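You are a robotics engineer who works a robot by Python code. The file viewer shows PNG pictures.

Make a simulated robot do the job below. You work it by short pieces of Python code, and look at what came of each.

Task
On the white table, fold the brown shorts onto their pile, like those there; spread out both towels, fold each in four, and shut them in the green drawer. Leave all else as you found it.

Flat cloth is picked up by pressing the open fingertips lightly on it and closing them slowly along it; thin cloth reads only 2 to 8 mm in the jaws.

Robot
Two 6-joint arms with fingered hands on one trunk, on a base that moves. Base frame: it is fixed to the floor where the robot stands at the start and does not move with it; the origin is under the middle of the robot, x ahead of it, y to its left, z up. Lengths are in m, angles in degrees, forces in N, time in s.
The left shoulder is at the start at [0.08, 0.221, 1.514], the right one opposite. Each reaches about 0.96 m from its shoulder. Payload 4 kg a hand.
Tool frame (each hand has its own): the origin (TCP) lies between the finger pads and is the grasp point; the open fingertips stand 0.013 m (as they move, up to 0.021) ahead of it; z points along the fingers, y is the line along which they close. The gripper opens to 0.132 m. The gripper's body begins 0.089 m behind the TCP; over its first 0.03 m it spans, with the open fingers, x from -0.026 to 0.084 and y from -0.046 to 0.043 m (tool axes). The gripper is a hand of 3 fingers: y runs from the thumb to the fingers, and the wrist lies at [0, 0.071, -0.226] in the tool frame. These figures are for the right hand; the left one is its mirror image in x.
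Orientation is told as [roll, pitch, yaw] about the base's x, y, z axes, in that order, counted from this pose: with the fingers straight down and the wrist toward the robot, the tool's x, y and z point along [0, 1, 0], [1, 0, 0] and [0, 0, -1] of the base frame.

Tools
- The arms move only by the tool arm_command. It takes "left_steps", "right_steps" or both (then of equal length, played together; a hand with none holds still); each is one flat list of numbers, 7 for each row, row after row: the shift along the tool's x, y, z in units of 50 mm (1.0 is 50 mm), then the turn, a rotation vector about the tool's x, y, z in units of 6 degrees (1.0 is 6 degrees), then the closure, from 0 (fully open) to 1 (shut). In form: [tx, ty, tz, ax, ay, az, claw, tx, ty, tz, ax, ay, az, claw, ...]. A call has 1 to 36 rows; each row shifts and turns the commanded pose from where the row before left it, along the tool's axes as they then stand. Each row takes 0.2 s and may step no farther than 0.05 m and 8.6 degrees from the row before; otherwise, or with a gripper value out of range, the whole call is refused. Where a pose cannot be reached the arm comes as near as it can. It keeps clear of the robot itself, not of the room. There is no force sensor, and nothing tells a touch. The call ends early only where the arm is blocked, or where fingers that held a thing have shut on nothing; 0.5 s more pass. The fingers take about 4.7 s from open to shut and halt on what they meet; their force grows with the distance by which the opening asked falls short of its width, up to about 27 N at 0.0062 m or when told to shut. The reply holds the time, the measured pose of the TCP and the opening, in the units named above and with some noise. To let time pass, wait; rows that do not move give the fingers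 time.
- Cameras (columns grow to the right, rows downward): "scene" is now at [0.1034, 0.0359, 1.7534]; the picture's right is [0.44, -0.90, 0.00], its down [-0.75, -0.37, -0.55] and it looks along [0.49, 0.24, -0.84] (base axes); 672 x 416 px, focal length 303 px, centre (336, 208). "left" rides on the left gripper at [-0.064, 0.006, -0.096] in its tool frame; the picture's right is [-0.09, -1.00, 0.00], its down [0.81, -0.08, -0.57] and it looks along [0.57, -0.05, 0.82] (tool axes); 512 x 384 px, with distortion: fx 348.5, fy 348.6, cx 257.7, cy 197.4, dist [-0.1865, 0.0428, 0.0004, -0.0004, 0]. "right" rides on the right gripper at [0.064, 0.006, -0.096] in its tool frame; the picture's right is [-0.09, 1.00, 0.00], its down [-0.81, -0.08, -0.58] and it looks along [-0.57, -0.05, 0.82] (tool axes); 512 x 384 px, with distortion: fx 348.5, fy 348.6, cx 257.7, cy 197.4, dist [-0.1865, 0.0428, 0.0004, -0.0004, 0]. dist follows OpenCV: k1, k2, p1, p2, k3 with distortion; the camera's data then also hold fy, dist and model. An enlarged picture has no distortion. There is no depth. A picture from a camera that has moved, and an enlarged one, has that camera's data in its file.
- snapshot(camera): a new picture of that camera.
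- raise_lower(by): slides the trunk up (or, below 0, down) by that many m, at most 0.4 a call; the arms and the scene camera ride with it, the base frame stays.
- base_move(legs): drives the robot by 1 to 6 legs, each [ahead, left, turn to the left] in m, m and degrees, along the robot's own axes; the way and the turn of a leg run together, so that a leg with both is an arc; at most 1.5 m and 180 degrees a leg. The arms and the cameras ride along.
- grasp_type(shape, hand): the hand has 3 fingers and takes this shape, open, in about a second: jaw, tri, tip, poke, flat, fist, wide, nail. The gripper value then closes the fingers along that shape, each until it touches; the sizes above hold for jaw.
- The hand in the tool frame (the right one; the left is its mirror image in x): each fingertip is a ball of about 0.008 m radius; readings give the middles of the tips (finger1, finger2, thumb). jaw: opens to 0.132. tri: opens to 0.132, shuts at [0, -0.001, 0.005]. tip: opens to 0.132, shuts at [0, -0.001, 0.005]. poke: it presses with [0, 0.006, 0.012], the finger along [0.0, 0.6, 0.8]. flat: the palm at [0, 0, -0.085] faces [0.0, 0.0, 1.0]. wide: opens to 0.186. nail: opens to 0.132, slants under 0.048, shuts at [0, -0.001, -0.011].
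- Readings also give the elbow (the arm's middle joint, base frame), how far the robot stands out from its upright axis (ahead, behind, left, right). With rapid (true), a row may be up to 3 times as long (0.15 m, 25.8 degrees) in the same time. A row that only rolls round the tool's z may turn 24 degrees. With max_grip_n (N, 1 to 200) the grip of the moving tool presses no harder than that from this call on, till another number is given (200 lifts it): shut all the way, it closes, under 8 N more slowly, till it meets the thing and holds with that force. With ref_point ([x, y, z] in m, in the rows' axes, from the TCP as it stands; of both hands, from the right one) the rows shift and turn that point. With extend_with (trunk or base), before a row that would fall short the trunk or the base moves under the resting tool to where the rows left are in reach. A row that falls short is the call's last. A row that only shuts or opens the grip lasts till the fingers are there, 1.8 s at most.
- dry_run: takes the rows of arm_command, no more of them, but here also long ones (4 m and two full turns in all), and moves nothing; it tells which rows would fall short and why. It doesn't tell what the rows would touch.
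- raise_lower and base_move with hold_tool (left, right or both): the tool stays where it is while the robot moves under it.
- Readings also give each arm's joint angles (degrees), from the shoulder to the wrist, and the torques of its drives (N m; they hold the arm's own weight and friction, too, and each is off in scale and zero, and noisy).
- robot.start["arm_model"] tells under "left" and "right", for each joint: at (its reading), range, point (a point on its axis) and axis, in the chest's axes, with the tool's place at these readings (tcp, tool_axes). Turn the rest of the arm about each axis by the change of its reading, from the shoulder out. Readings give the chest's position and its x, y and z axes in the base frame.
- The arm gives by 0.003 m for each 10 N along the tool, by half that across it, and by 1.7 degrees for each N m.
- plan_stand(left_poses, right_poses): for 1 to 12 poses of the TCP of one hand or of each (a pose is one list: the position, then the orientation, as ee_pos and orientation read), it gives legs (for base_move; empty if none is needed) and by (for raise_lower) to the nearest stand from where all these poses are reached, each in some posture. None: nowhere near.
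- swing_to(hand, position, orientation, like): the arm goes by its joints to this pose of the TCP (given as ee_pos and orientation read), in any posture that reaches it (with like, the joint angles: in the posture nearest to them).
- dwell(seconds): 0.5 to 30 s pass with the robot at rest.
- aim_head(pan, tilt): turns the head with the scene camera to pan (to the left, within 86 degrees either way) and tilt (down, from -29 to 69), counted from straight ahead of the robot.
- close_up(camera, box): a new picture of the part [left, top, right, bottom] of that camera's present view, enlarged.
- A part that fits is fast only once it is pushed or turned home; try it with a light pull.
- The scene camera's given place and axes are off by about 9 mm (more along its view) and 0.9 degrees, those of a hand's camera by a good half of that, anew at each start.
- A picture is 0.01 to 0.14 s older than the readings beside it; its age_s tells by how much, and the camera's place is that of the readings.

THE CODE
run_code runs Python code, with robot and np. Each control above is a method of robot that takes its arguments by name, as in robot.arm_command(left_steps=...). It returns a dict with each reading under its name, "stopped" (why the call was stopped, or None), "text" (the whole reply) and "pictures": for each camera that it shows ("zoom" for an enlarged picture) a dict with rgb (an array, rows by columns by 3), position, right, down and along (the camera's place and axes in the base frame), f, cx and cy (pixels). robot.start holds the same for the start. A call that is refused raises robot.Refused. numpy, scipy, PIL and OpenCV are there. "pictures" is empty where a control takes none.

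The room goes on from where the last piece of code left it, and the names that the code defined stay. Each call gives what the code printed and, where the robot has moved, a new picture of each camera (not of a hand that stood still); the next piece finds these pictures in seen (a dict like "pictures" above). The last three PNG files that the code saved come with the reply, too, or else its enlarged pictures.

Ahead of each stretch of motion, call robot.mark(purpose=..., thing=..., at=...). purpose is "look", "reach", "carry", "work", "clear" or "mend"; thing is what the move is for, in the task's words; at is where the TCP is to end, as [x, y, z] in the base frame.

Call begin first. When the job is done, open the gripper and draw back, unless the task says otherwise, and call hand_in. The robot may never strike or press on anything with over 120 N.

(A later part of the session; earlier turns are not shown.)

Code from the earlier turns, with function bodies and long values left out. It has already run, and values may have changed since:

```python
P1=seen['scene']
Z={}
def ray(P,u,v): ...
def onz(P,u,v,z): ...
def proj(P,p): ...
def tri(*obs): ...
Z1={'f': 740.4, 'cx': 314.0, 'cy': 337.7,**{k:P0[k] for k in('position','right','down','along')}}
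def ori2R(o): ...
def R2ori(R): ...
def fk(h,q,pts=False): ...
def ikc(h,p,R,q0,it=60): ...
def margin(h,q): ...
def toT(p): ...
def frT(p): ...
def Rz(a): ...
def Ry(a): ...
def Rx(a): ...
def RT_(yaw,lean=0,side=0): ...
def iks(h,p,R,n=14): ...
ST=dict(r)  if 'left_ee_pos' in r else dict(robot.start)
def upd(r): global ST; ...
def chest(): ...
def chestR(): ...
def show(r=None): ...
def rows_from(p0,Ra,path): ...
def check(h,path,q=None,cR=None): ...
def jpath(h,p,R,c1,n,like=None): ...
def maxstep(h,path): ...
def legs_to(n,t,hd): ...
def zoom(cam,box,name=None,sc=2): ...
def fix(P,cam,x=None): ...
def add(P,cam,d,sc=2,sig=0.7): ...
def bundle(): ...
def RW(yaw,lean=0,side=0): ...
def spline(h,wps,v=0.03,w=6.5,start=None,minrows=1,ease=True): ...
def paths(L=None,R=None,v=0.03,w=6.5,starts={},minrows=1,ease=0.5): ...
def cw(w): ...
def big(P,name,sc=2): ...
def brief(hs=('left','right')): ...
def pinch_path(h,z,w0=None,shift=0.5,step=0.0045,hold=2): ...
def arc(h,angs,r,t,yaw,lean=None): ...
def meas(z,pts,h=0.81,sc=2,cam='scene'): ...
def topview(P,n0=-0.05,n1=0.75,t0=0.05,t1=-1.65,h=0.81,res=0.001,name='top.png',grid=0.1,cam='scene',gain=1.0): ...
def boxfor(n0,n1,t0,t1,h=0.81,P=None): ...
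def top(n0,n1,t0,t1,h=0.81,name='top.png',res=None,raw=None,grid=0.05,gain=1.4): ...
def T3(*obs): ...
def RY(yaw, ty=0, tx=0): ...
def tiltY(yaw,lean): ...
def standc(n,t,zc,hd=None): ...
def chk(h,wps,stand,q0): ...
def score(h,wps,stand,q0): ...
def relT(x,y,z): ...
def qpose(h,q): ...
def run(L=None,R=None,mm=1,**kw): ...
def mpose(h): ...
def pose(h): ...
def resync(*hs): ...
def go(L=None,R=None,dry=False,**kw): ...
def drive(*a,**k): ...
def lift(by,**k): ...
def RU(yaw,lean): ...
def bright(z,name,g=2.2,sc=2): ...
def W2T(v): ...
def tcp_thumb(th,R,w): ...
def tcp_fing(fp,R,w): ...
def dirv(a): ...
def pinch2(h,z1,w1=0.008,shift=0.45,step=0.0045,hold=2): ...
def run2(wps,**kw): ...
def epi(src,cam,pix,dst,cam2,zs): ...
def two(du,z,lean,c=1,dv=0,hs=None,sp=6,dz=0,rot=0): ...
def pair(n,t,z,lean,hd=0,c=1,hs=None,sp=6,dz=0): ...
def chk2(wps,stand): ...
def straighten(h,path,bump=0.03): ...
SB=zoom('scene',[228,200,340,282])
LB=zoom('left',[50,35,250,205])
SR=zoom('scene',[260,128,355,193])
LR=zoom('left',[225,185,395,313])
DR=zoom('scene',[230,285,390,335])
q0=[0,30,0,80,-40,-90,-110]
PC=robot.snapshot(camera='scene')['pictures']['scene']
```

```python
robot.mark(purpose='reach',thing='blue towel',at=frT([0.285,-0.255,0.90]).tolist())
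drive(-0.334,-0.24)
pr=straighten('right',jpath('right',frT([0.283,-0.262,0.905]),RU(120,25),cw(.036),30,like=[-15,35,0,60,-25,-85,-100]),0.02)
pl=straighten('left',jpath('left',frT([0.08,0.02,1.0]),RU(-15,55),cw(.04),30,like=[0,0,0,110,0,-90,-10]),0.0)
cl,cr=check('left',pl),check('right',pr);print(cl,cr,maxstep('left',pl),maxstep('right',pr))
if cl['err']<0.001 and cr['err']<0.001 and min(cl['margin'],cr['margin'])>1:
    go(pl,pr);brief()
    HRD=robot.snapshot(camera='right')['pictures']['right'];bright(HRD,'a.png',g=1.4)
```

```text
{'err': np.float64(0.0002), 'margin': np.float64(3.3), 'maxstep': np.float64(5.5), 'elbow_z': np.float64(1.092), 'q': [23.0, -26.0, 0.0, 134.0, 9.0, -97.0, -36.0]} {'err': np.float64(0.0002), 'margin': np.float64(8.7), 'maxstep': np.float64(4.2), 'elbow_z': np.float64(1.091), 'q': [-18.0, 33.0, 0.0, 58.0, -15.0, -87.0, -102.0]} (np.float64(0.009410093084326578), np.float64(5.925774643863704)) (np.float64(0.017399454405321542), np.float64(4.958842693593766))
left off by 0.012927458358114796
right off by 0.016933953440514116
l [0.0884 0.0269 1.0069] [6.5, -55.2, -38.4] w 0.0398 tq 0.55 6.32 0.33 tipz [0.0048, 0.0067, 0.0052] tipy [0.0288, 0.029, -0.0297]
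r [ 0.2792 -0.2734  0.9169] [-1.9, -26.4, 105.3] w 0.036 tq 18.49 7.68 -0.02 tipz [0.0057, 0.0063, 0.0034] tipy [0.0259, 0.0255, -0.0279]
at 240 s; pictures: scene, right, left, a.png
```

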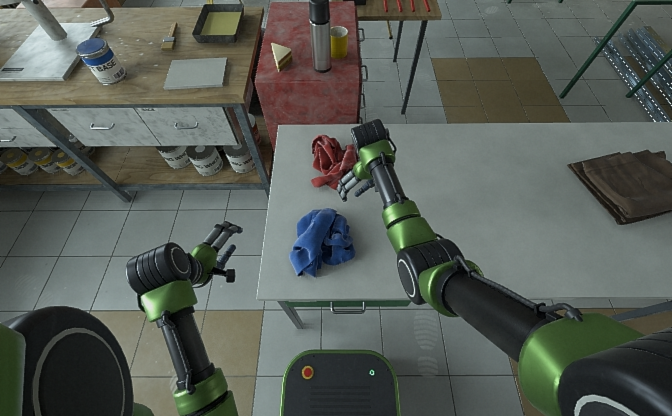

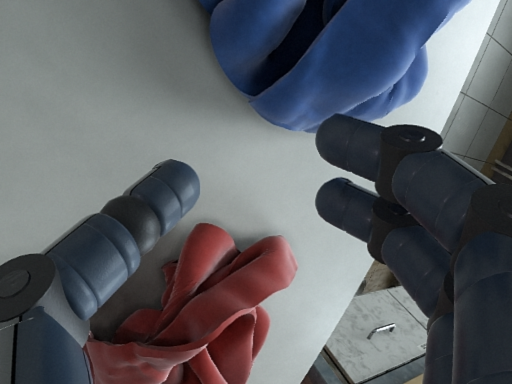

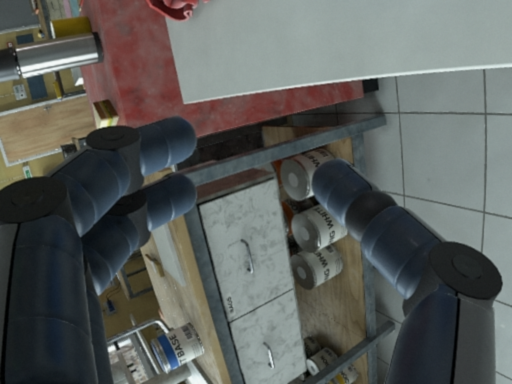

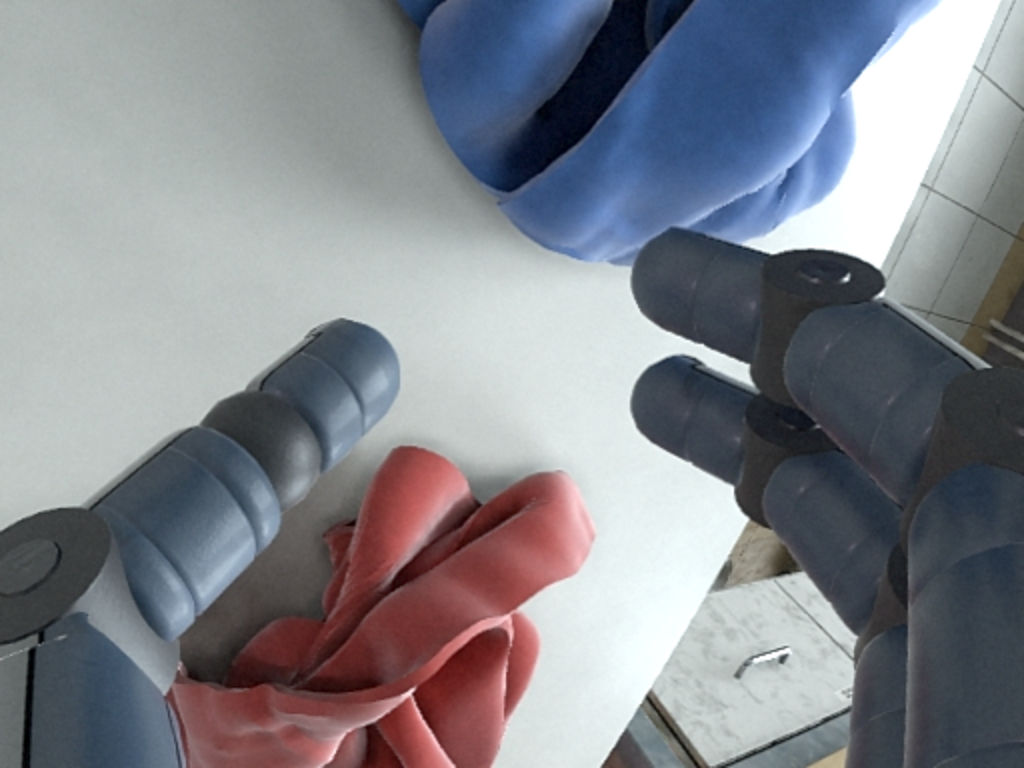

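```python
print(ST['text'][:900]);print(ST['stopped'])
RA=zoom('right',[200,30,360,150]);bright(RA,'a.png',g=1.6)
```

```text
time: 240.1
left_ee_pos: [0.8675, 0.7062, 1.0069]
left_orientation: [6.5, -55.2, -38.4]
left_grip_width: 0.0398
left_shape: jaw
left_fingertips: [[-0.012, 0.0288, 0.0048], [0.0115, 0.029, 0.0067], [0.0, -0.0297, 0.0052]]
left_joint angles: [24.9, -23.6, 0.0, 134.1, 8.9, -97.1, -45.7]
left_joint torques: [0.35, 0.55, -0.11, 6.32, 0.31, 0.33, 0.1]
left_elbow: [0.413, 0.693, 1.109]
left hand out of reach, approached as far as the arm can: row 28 (row 28: the arm would meet the robot's body; short by 0.004 m and 3.0 degrees)
right_ee_pos: [1.0005, 0.3762, 0.9169]
right_orientation: [-1.9, -26.4, 105.3]
right_grip_width: 0.036
right_shape: jaw
right_fingertips: [[0.012, 0.0259, 0.0057], [-0.0124, 0.0255, 0.0063], [0.0, -0.0279, 0.0034]]
right_joint angles: [-15.8, 29.0, 0.0, 66.2, -13.1, -91.1, -99.7]
right_joint torques: [-0.34, 18.49, -0.25, 7.68, -0.01, -0.02, 0.1]
right_elbow: [0.658, 0.3
None
at 240 s; pictures: a.png
```

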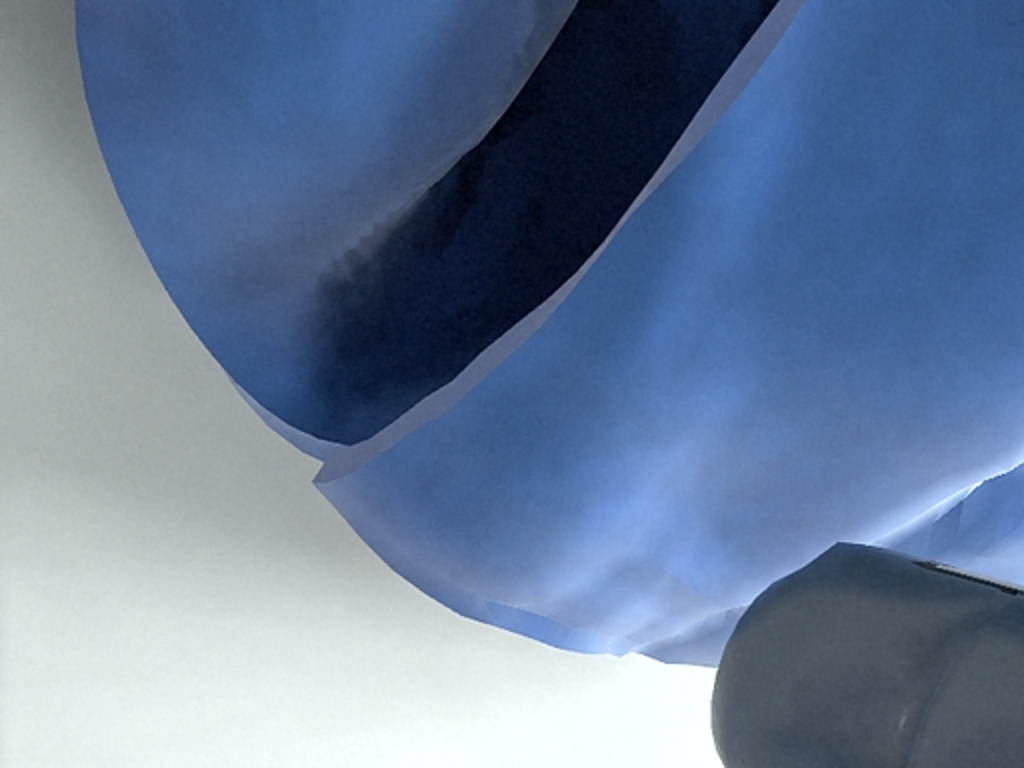

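```python
resync()
def curve3(Pa,ca,ptsa,Pb,cb,curveb,sc=2):
    cb_=np.array(curveb,float);d=np.r_[0,np.cumsum(np.linalg.norm(np.diff(cb_,axis=0),axis=1))];s=np.linspace(0,d[-1],150)
    cc=np.c_[np.interp(s,d,cb_[:,0]),np.interp(s,d,cb_[:,1])];A,B=fix(Pa,ca),fix(Pb,cb);out=[]
    for u_,v_ in ptsa:
        r=[tri((A,u_/sc,v_/sc),(B,x/sc,y/sc)) for x,y in cc];i=int(np.argmin([e[0] for p,e in r]));out.append(toT(r[i][0]));print((u_,v_),cc[i].round(),out[-1],round(r[i][1][0],4))
    return out
T3((RA,'right',316,483),(SB,'scene',854,109))
curve3(RA,'right',[(450,395),(560,295),(640,205),(790,10)],SB,'scene',[(854,111),(822,155),(790,215),(760,262),(700,365),(655,445)])
print('far edge');curve3(RA,'right',[(400,575),(520,635),(620,655)],SB,'scene',[(854,109),(820,88),(770,78),(720,85),(690,92)])
print('under');curve3(RA,'right',[(235,385),(130,230)],SB,'scene',[(845,130),(900,155),(945,190),(950,235)])
_go=go
def go(L=None,R=None,dry=False,**kw):
    if not dry:
        ps={h:p for h,p in(('left',L),('right',R)) if p is not None};n=max(len(p) for p in ps.values())
        t=robot.dry_run(**{h+'_steps':rows_from(*pose(h),(list(p)+[p[-1]]*(n-len(p)))[:36]) for h,p in ps.items()})['text']
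        if 'every row is in reach' not in t: raise RuntimeError('dry run: '+t[:400])
    rr=_go(L,R,dry=dry,**kw)
    if not dry:
        w=[l for l in rr['text'].split('\n') if 'reach' in l or 'block' in l or 'nothing' in l or 'short' in l]
        if w: print('!!',w);resync()
    return rr
```

```text
[ 0.2738 -0.2307  0.8222] [0.001 0.001]
(450, 395) [843. 126.] [ 0.2597 -0.2294  0.8373] 0.0
(560, 295) [828. 147.] [ 0.2484 -0.226   0.8438] 0.0001
(640, 205) [816. 167.] [ 0.2395 -0.2232  0.8467] 0.0
(790, 10) [792. 211.] [ 0.2221 -0.2177  0.85  ] 0.0
far edge
(400, 575) [825.  91.] [ 0.2796 -0.2207  0.825 ] 0.0001
(520, 635) [778.  80.] [ 0.2831 -0.2049  0.8262] 0.0
(620, 655) [722.  85.] [ 0.2851 -0.1851  0.8187] 0.0
under
(235, 385) [877. 144.] [ 0.2677 -0.2371  0.8108] 0.0
(130, 230) [922. 172.] [ 0.256  -0.2531  0.8135] 0.0
at 240 s; pictures: none, as the robot has not moved
```

```python
Ra=RU(95,32);w0=0.032
g1=tcp_thumb([0.2585,-0.244,0.826],Ra,w0);print(g1)
robot.mark(purpose='reach',thing='blue towel',at=frT(g1).tolist())
run(R=[(g1+[0.003,-0.012,0.03],RU(100,31),cw(w0)),(g1,Ra,cw(w0))],v=0.015)
bright(robot.snapshot(camera='right')['pictures']['right'],'a.png',g=1.5)
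```

```text
[ 0.2569 -0.2254  0.8424]
right 8 {'err': 0.0002, 'margin': 24.1, 'maxstep': 4.2, 'elbow_z': 1.154, 'q': [-19.0, 28.0, 0.0, 54.0, -8.0, -84.0, -75.0]}
r [ 0.2569 -0.2259  0.8423] [-0.2, -31.8, 85.1] w 0.0316 tq 18.9 6.79 0.07 tipz [0.0061, 0.0046, 0.0042] tipy [0.0239, 0.0238, -0.0245]
at 242 s; pictures: scene, right, a.png
```

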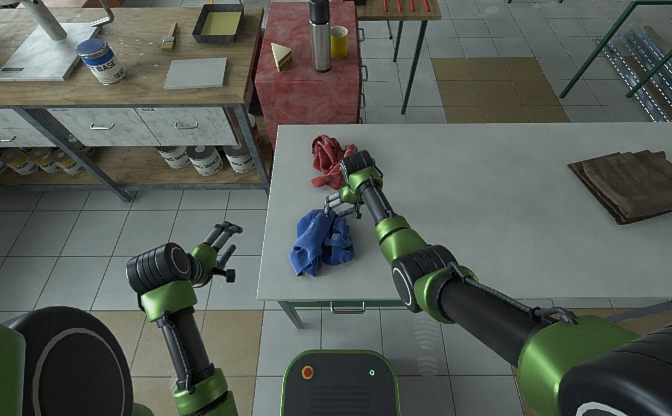

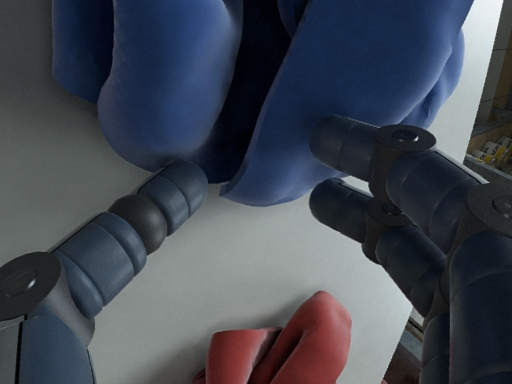

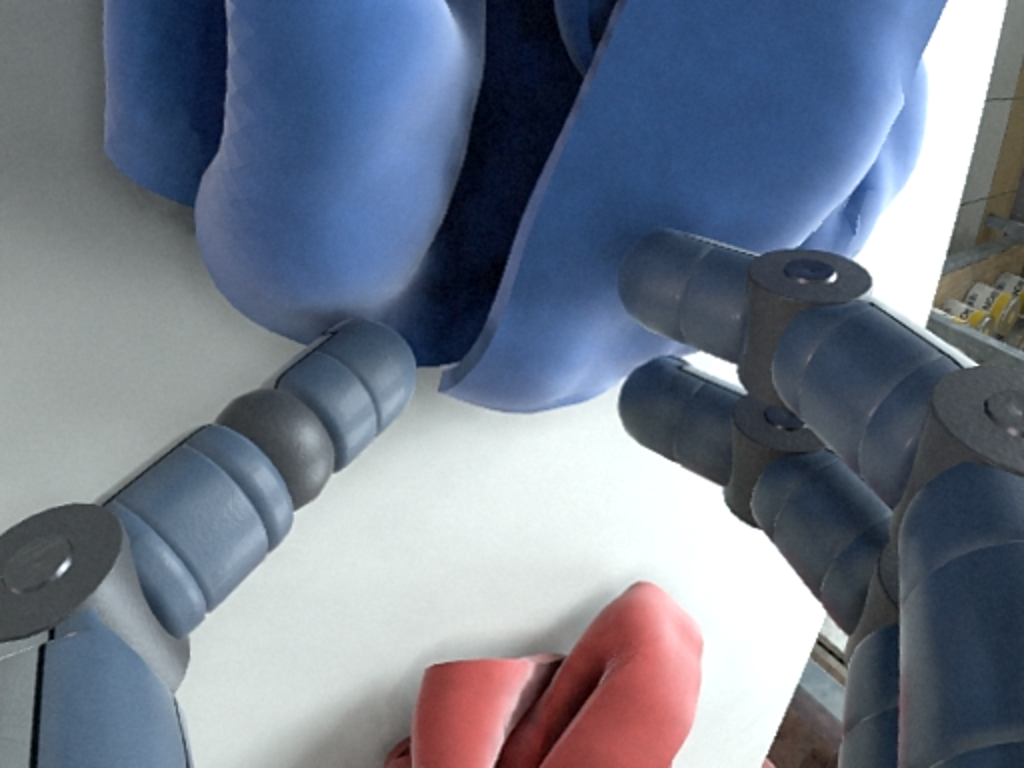

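```python
robot.mark(purpose='work',thing='blue towel',at=frT([0.25,-0.215,0.89]).tolist())
run(R=[(g1+[-0.007,0.012,0.001],Ra,cw(w0))],v=0.008)
go(R=pinch2('right',0.840,w1=0.004,shift=0.3));brief(['right'])
G=toT(pose('right')[0])
run(R=[(G+[0.003,-0.012,0.05],Ra,1)],v=0.014)
bright(robot.snapshot(camera='right')['pictures']['right'],'a.png',g=1.5)
```

```text
right 3 {'err': 0.0001, 'margin': 30.1, 'maxstep': 0.9, 'elbow_z': 1.153, 'q': [-21.0, 28.0, 0.0, 55.0, -8.0, -85.0, -74.0]}
r [ 0.25   -0.2139  0.8429] [-0.2, -31.7, 85.1] w 0.0316 tq 17.75 7.36 -0.04 tipz [0.0061, 0.0046, 0.0042] tipy [0.0239, 0.0238, -0.0245]
r [ 0.2496 -0.2071  0.8395] [-0.2, -31.7, 85.1] w 0.002 tq 18.97 6.71 0.07 tipz [0.002, 0.0023, -0.0017] tipy [0.002, 0.0016, 0.0002]
right 5 {'err': 0.0001, 'margin': 21.6, 'maxstep': 2.9, 'elbow_z': 1.148, 'q': [-20.0, 26.0, 0.0, 65.0, -8.0, -93.0, -75.0]}
r [ 0.252  -0.2185  0.8896] [-0.2, -31.7, 85.1] w 0.0008 tq 18.61 7.43 -0.06 tipz [0.0032, 0.003, -0.0008] tipy [0.003, 0.0039, -0.0013]
at 247 s; pictures: scene, right, a.png
```

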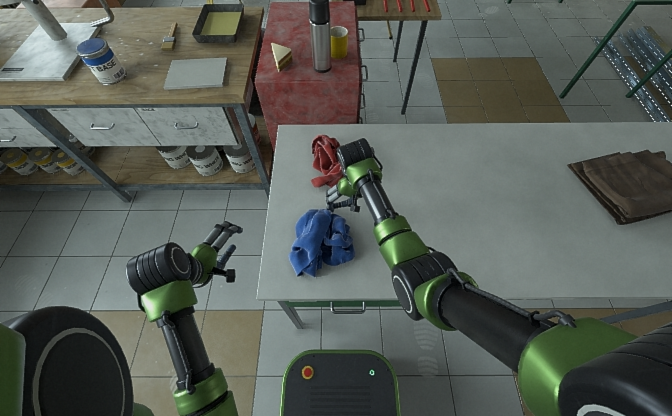

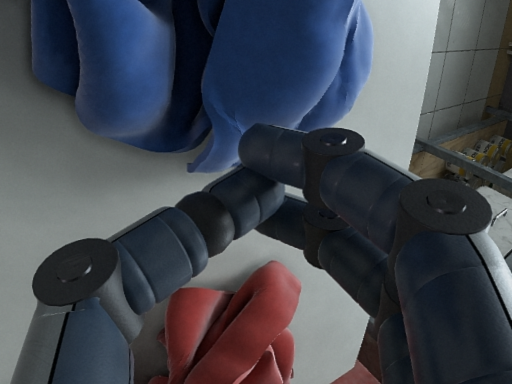

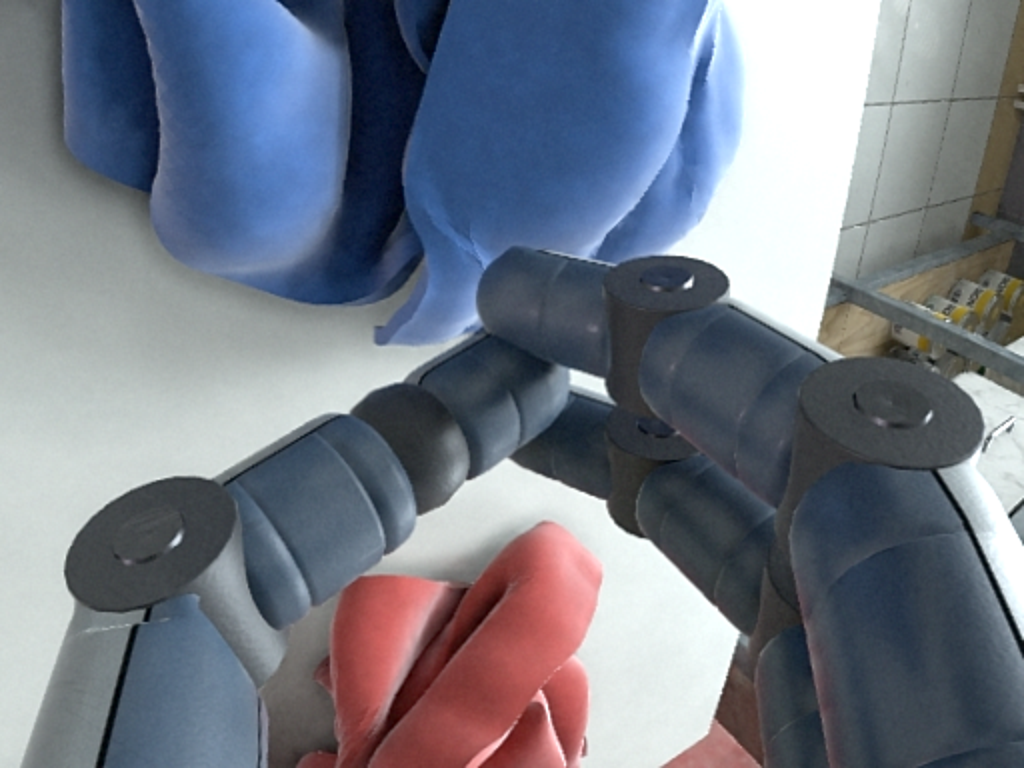

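```python
RA=zoom('right',[150,70,310,190]);bright(RA,'a.png',g=1.5)
SA=zoom('scene',[290,190,370,245]);bright(SA,'b.png',g=1.4)
```

```text
at 247 s; pictures: a.png, b.png
```

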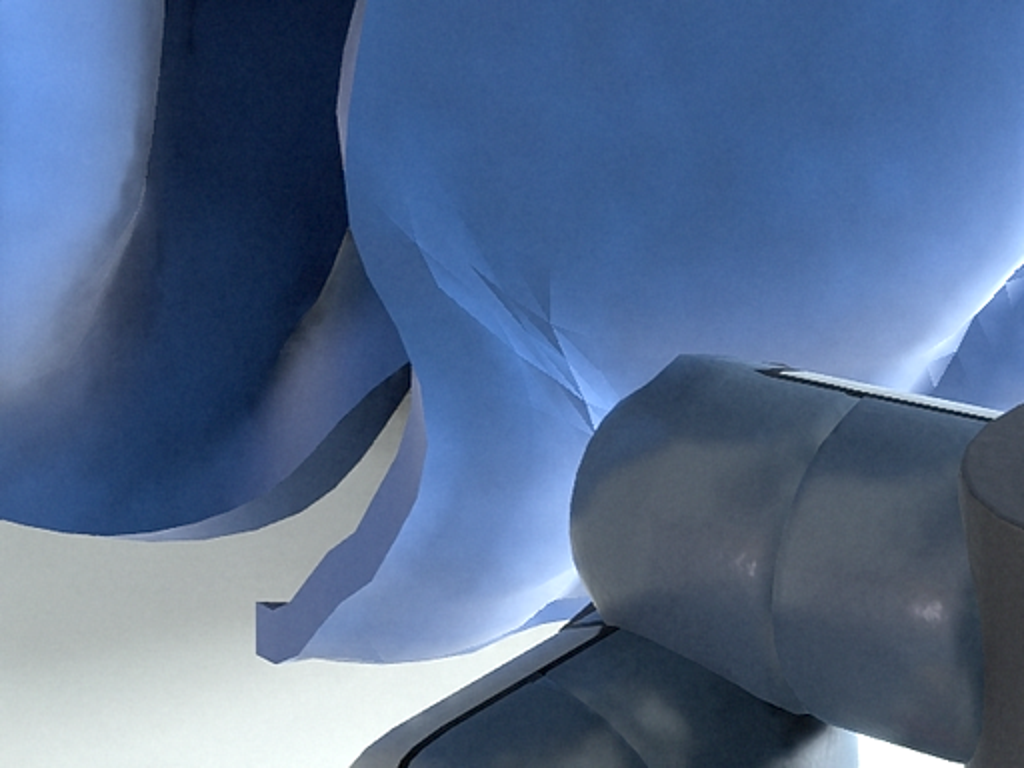

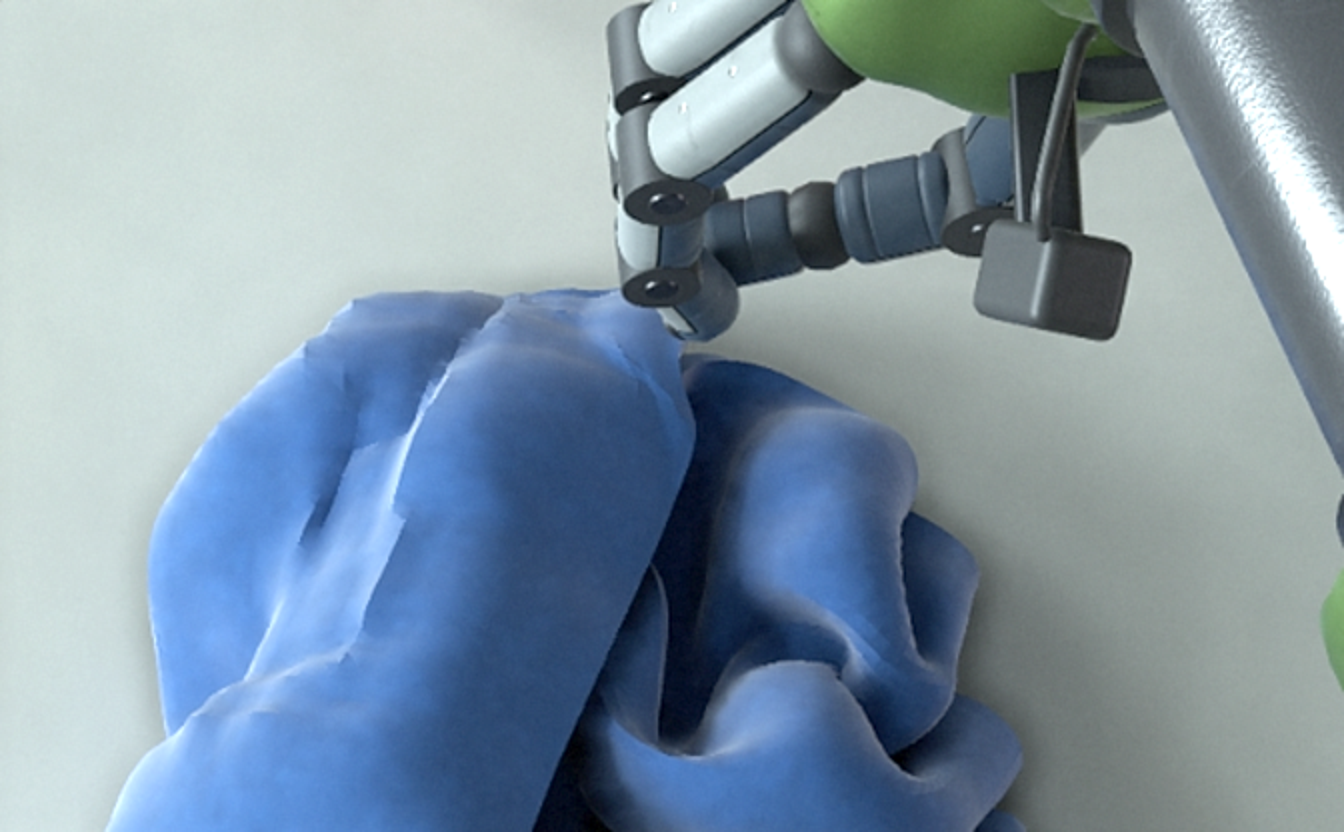

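```python
meas(RA,[(268,632)],h=0.815,cam='right');meas(RA,[(268,632)],h=0.825,cam='right')
robot.mark(purpose='mend',thing='blue towel',at=frT([0.288,-0.225,0.87]).tolist())
run(R=[([0.27,-0.222,0.888],RU(120,20),cw(.022)),([0.288,-0.226,0.872],RU(145,5),cw(.036))],v=0.015)
RB=zoom('right',[170,60,370,210]);bright(RB,'a.png',g=1.5)
```

```text
(268, 632) [ 0.2795 -0.2146  0.815 ]
(268, 632) [ 0.2741 -0.2179  0.825 ]
right 11 {'err': 0.0002, 'margin': 22.2, 'maxstep': 4.3, 'elbow_z': 1.152, 'q': [-28.0, 31.0, 0.0, 54.0, -33.0, -71.0, -110.0]}
r [ 0.2886 -0.2257  0.8725] [0.1, -4.9, 134.7] w 0.0362 tq 20.16 7.0 0.03 tipz [0.0057, 0.0044, 0.0039] tipy [0.026, 0.026, -0.0272]
at 250 s; pictures: scene, right, a.png
```

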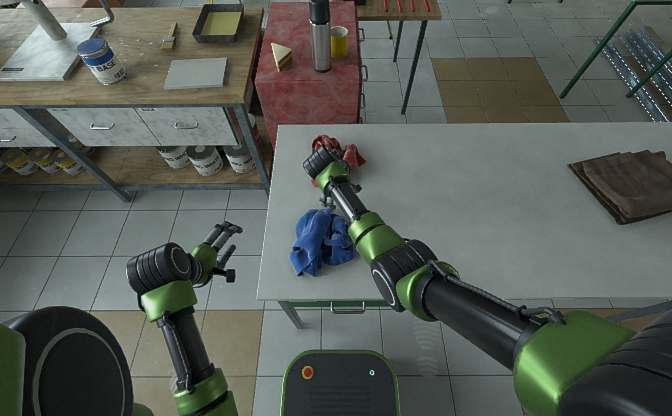

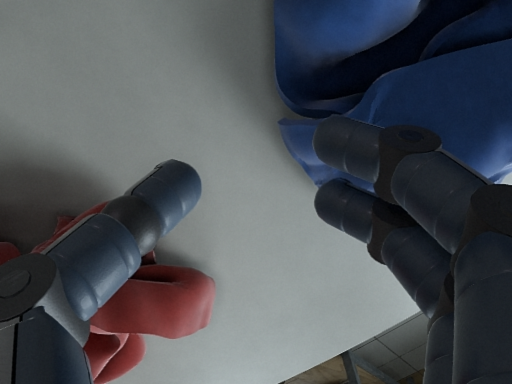

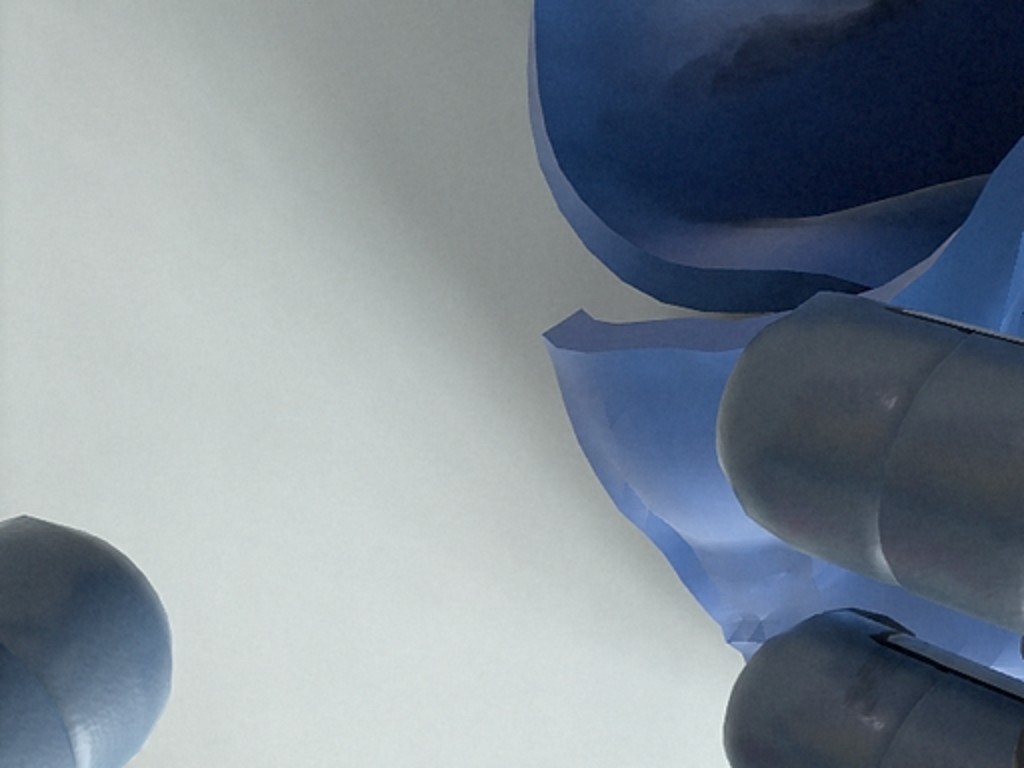

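```python
T3((RA,'right',275,662),(RB,'right',543,337));T3((RA,'right',257,603),(RB,'right',582,311))
meas(RB,[(600,450),(680,580),(745,655)],h=0.812,cam='right');print();meas(RB,[(560,200),(700,300),(860,290)],h=0.812,cam='right')
curve3(RA,'right',[(375,580),(420,490)],RB,'right',[(560,348),(740,350),(880,300),(960,230),(1020,140)])
```

```text
[ 0.2795 -0.2163  0.82  ] [0.0003 0.0003]
[ 0.2755 -0.2155  0.8173] [0.0004 0.0004]
(600, 450) [ 0.2839 -0.2     0.812 ]
(680, 580) [ 0.2867 -0.182   0.812 ]
(745, 655) [ 0.287  -0.1693  0.812 ]

(560, 200) [ 0.2713 -0.2228  0.812 ]
(700, 300) [ 0.2671 -0.2062  0.812 ]
(860, 290) [ 0.2549 -0.1965  0.812 ]
(375, 580) [973. 210.] [ 0.248  -0.2271  0.8713] 0.0
(420, 490) [855. 309.] [ 0.2563 -0.2121  0.8439] 0.0
at 250 s; pictures: none, as the robot has not moved
```

```python
Ra=RU(160,8);w0=0.044
g1=tcp_thumb([0.311,-0.213,0.809],Ra,w0);print(g1)
robot.mark(purpose='mend',thing='blue towel',at=frT(g1).tolist())
run(R=[(g1+[0,0,0.04],Ra,cw(w0)),(g1,Ra,cw(w0))],v=0.012)
bright(robot.snapshot(camera='right')['pictures']['right'],'a.png',g=1.5)
```

```text
[ 0.2831 -0.2029  0.8172]
right 8 {'err': 0.0, 'margin': 33.7, 'maxstep': 4.6, 'elbow_z': 1.169, 'q': [-29.0, 37.0, 0.0, 36.0, -30.0, -54.0, -118.0]}
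r [ 0.2835 -0.2029  0.8195] [0.2, -7.9, 149.5] w 0.044 tq 18.92 5.51 0.27 tipz [0.0049, 0.0051, 0.0029] tipy [0.0298, 0.0312, -0.0309]
at 252 s; pictures: scene, right, a.png
```

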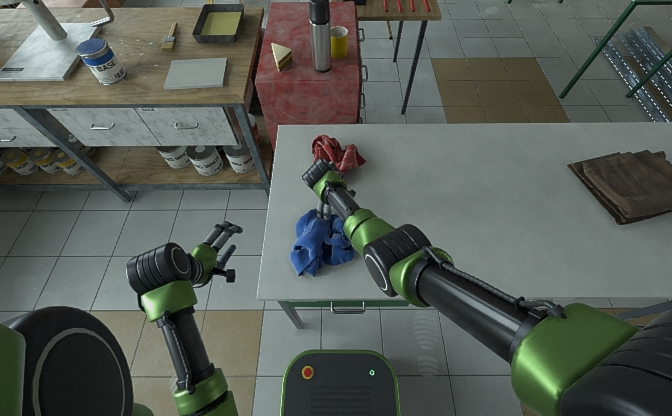

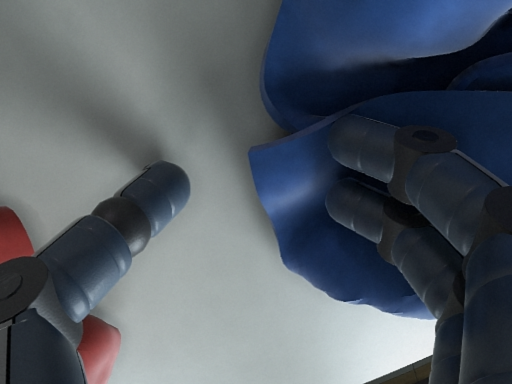

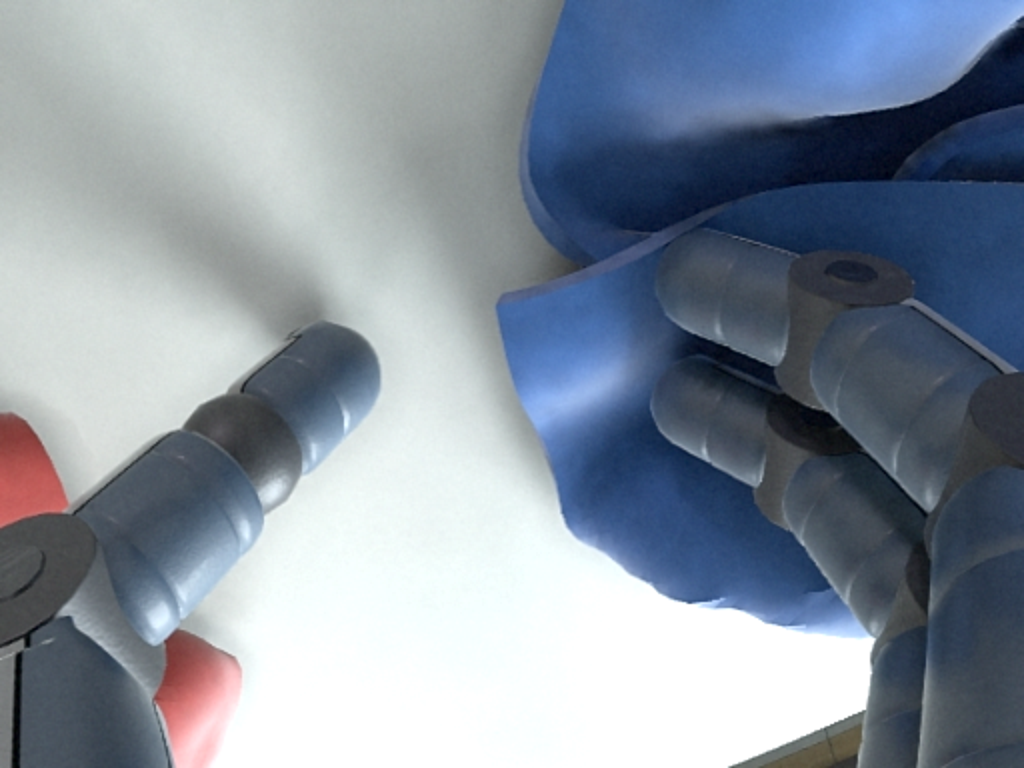

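```python
go(R=pinch2('right',0.8135,w1=0.002,shift=0.5));brief(['right'])
bright(robot.snapshot(camera='right')['pictures']['right'],'b.png',g=1.5,sc=1)
G=toT(pose('right')[0])
run(R=[(G+[0.0,-0.005,0.06],RU(155,10),1)],v=0.014)
bright(robot.snapshot(camera='right')['pictures']['right'],'a.png',g=1.5)
```

```text
r [ 0.266  -0.1958  0.8175] [0.2, -7.7, 149.6] w 0.012 tq 13.84 4.29 -0.02 tipz [0.0023, 0.003, -0.0019] tipy [0.0101, 0.0085, -0.0025]
right 6 {'err': 0.0001, 'margin': 41.6, 'maxstep': 3.3, 'elbow_z': 1.163, 'q': [-29.0, 30.0, 0.0, 57.0, -26.0, -70.0, -121.0]}
r [ 0.2631 -0.2008  0.8735] [0.0, -9.9, 144.8] w 0.0086 tq 19.48 7.52 0.1 tipz [0.0045, 0.0035, -0.0014] tipy [0.0105, 0.0069, -0.0027]
at 256 s; pictures: scene, right, b.png, a.png
```

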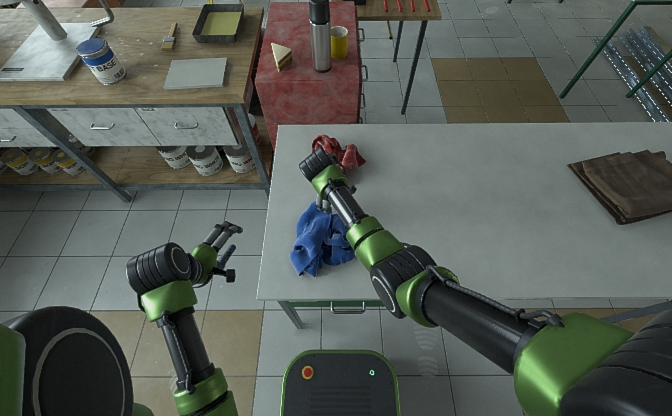

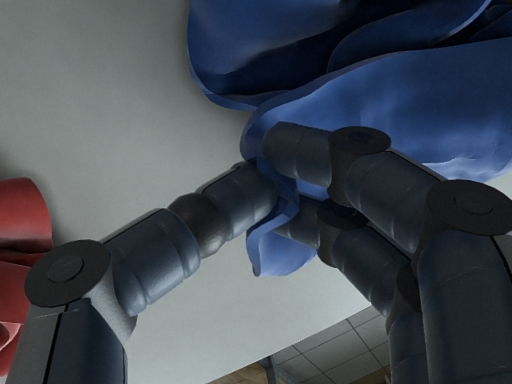

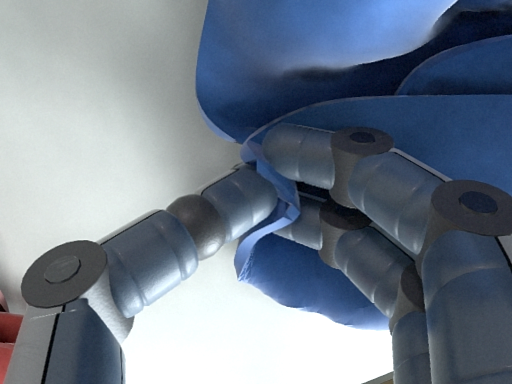

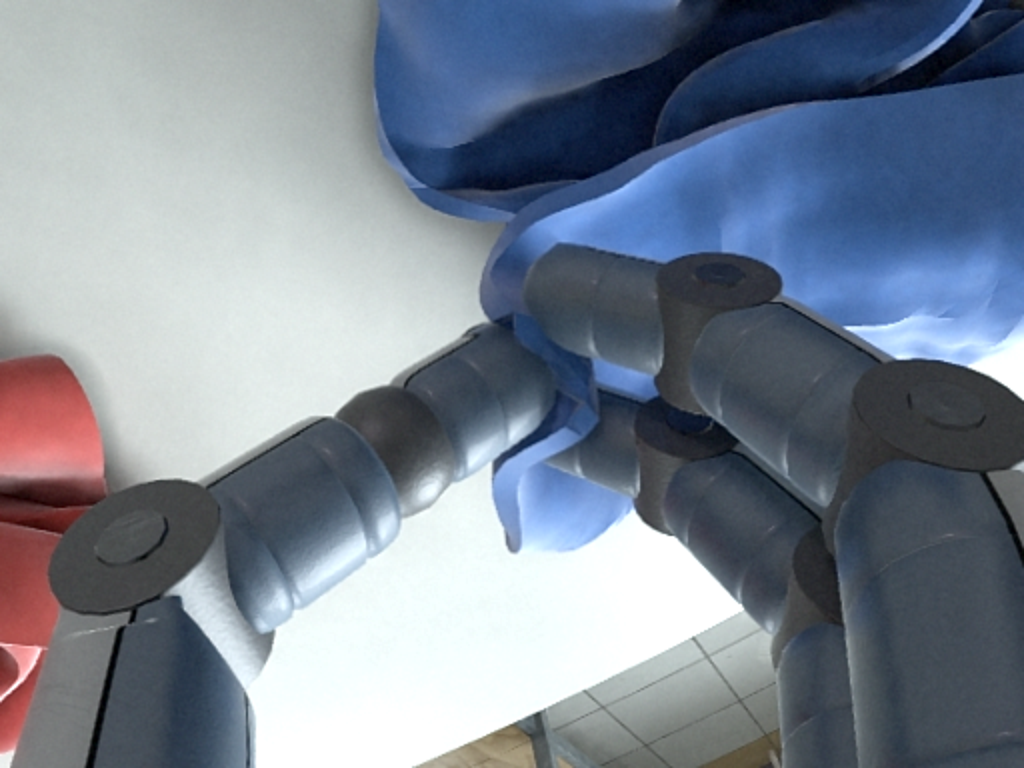

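```python
robot.mark(purpose='work',thing='blue towel',at=frT([0.27,-0.37,1.03]).tolist())
run(R=[([0.265,-0.26,0.96],RU(135,20),1),([0.27,-0.37,1.03],RU(115,35),1)],v=0.022)
SA=zoom('scene',[270,160,450,290]);bright(SA,'a.png',g=1.4)
```

```text
right 14 {'err': 0.0001, 'margin': 5.1, 'maxstep': 4.1, 'elbow_z': 1.16, 'q': [-3.0, 30.0, 0.0, 82.0, -5.0, -110.0, -114.0]}
r [ 0.2697 -0.3708  1.0304] [-0.1, -34.8, 105.2] w 0.0082 tq 20.05 7.64 -0.12 tipz [0.0033, 0.0035, -0.0014] tipy [0.0088, 0.0069, -0.0027]
at 259 s; pictures: scene, right, a.png
```

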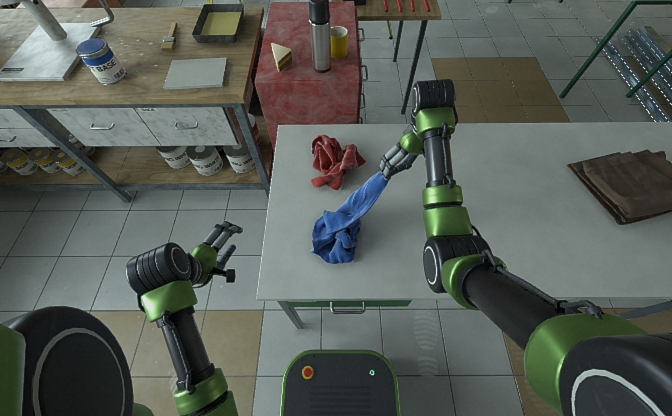

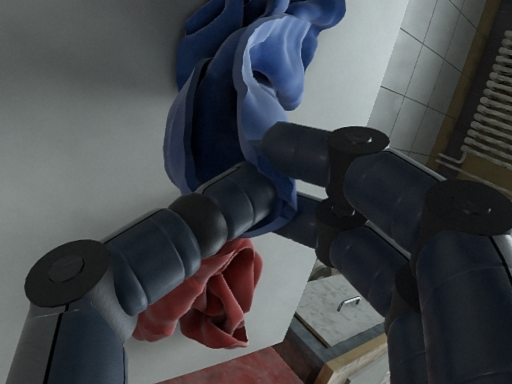

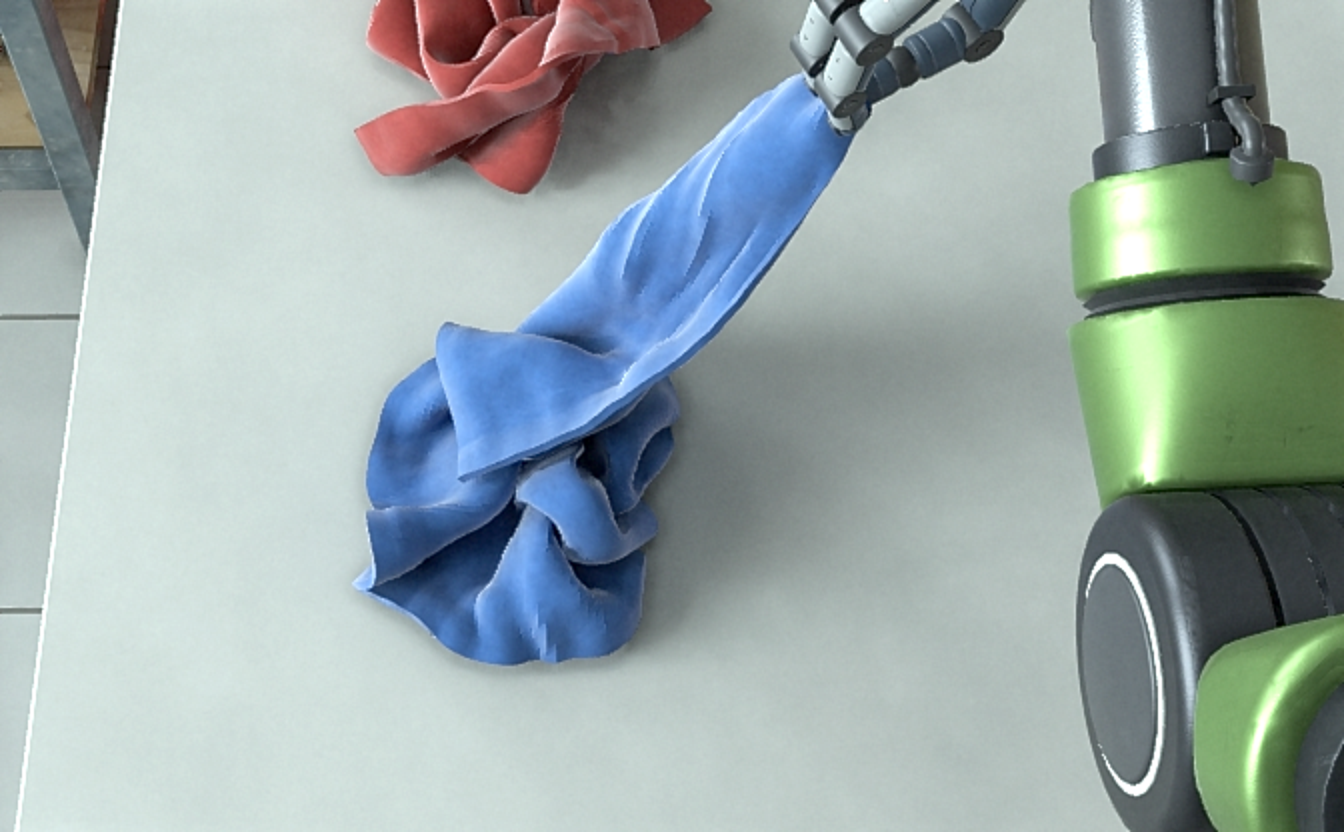

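```python
b_=meas(SA,[(461,478)],h=0.88)[0]
Rb=RU(-25,50);p=b_+np.array([-0.045,0.035,0.05])
robot.mark(purpose='reach',thing='blue towel',at=frT(p).tolist())
run(L=[(p,Rb,cw(.04))],v=0.025)
LA=robot.snapshot(camera='left')['pictures']['left'];bright(LA,'a.png',g=1.3)
```

```text
(461, 478) [ 0.1621 -0.2017  0.88  ]
left 11 {'err': 0.0, 'margin': 13.7, 'maxstep': 5.4, 'elbow_z': 1.099, 'q': [-20.0, -17.0, 0.0, 118.0, 1.0, -91.0, -5.0]}
Traceback (most recent call last):
  File "code93", line 5, in <module>
    run(L=[(p,Rb,cw(.04))],v=0.025)
    ~~~^^^^^^^^^^^^^^^^^^^^^^^^^^^^
  File "code33", line 13, in run
    rr=go(pl,pr,**gk);brief([h for h,p in(('left',pl),('right',pr)) if p is not None]);return rr
  File "code84", line 18, in go
    if 'every row is in reach' not in t: raise RuntimeError('dry run: '+t[:400])
                                         ^^^^^^^^^^^^^^^^^^^^^^^^^^^^^^^^^^^^^^^
RuntimeError: dry run: left hand would fall short: row 1, 2, 3, 4, 5, 6, 7, 8, 9, 10, 11 (row 1: the arm would meet the robot's body; short by 0.012 m and 0.0 degrees; another posture of the arm reaches the last pose; with extend_with the robot looks for a place from which the rows are in reach)
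left fingertips at the last pose, as now bent (base frame): [[0.872, 0.488, 0.949], [0.887, 0.507, 0.948], [0.848, 0.52, 0.904
at 259 s; pictures: scene
```

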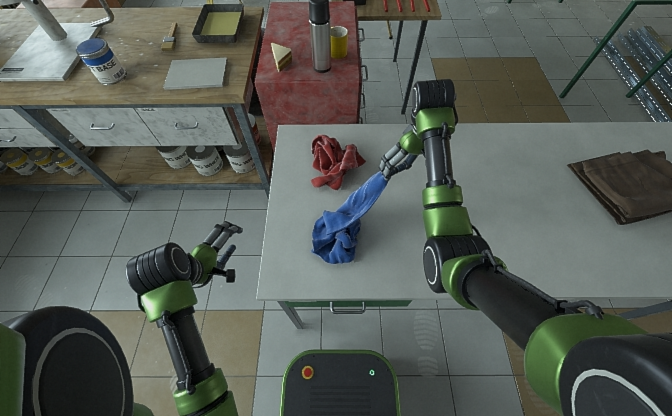

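```python
run(L=[([0.125,-0.01,1.0],RU(-27,52),cw(.04)),(p,Rb,cw(.04))],v=0.025)
LA=robot.snapshot(camera='left')['pictures']['left'];bright(LA,'a.png',g=1.3)
```

```text
left 12 {'err': 0.0, 'margin': 11.8, 'maxstep': 4.6, 'elbow_z': 1.097, 'q': [-20.0, -17.0, 0.0, 118.0, 1.0, -91.0, -5.0]}
l [ 0.1175 -0.1664  0.9296] [-0.3, -50.1, -35.2] w 0.0398 tq 3.69 6.6 0.35 tipz [0.0048, 0.0067, 0.0052] tipy [0.0288, 0.029, -0.0297]
at 263 s; pictures: scene, left, a.png
```

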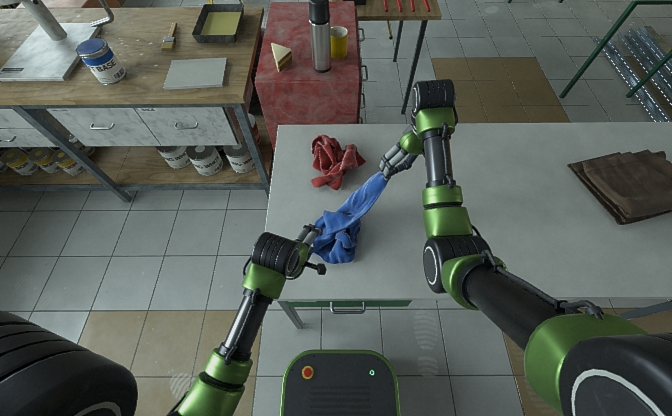

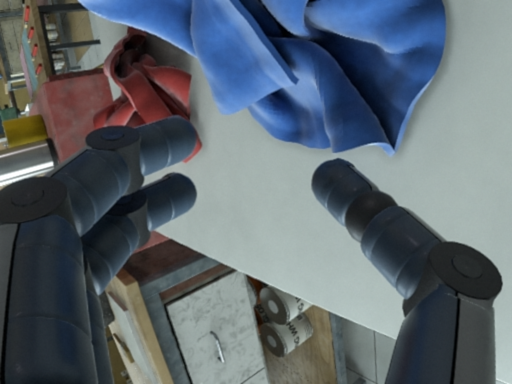

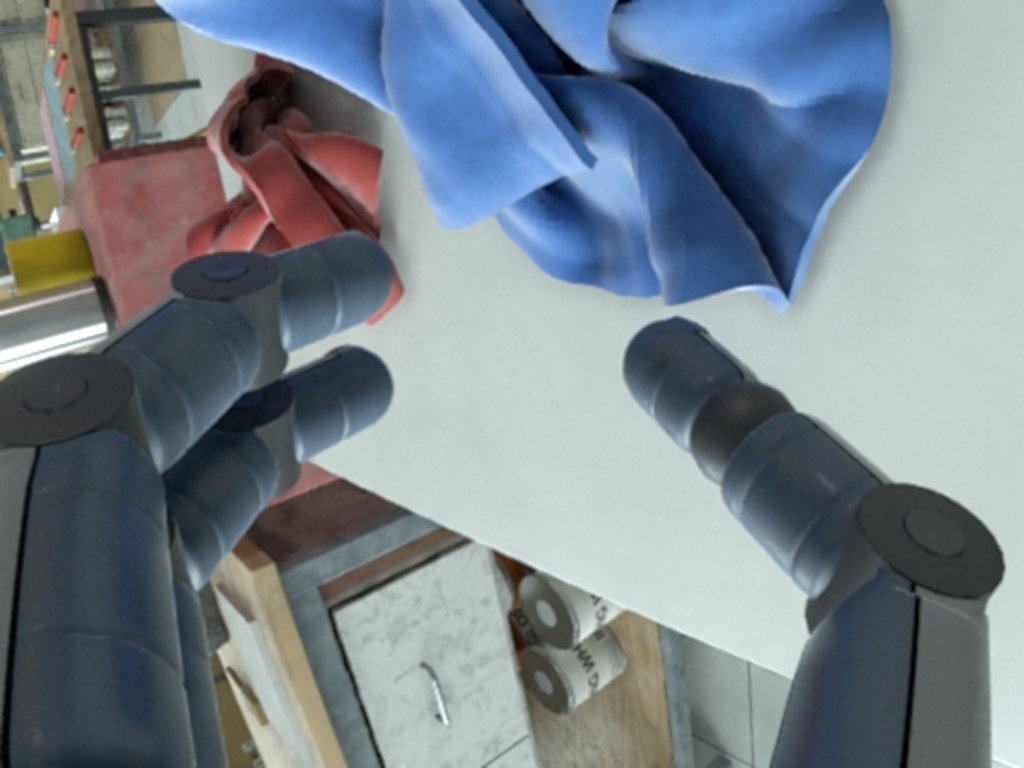

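```python
T3((LA,'left',593,163),(SA,'scene',461,479));T3((LA,'left',452,228),(SA,'scene',443,325))
curve3(LA,'left',[(560,115),(520,60),(480,5)],SA,'scene',[(461,479),(530,457),(590,430),(660,378),(720,325)])
print('under');T3((LA,'left',668,303),(SA,'scene',368,513));T3((LA,'left',785,308),(SA,'scene',355,583));T3((LA,'left',610,35),(SA,'scene',517,497))
```

```text
[ 0.1848 -0.1995  0.8306] [0.0002 0.0002]
[ 0.2716 -0.1869  0.8315] [0.002 0.002]
(560, 115) [492. 469.] [ 0.1847 -0.2154  0.8415] 0.0001
(520, 60) [527. 458.] [ 0.1848 -0.2327  0.8539] 0.0
(480, 5) [565. 441.] [ 0.1901 -0.2508  0.861 ] 0.0001
under
[ 0.1697 -0.1522  0.8218] [0.0018 0.0018]
[ 0.1429 -0.1449  0.7952] [0.0021 0.0021]
[ 0.1706 -0.2317  0.8331] [0.0053 0.0053]
at 263 s; pictures: none, as the robot has not moved
```

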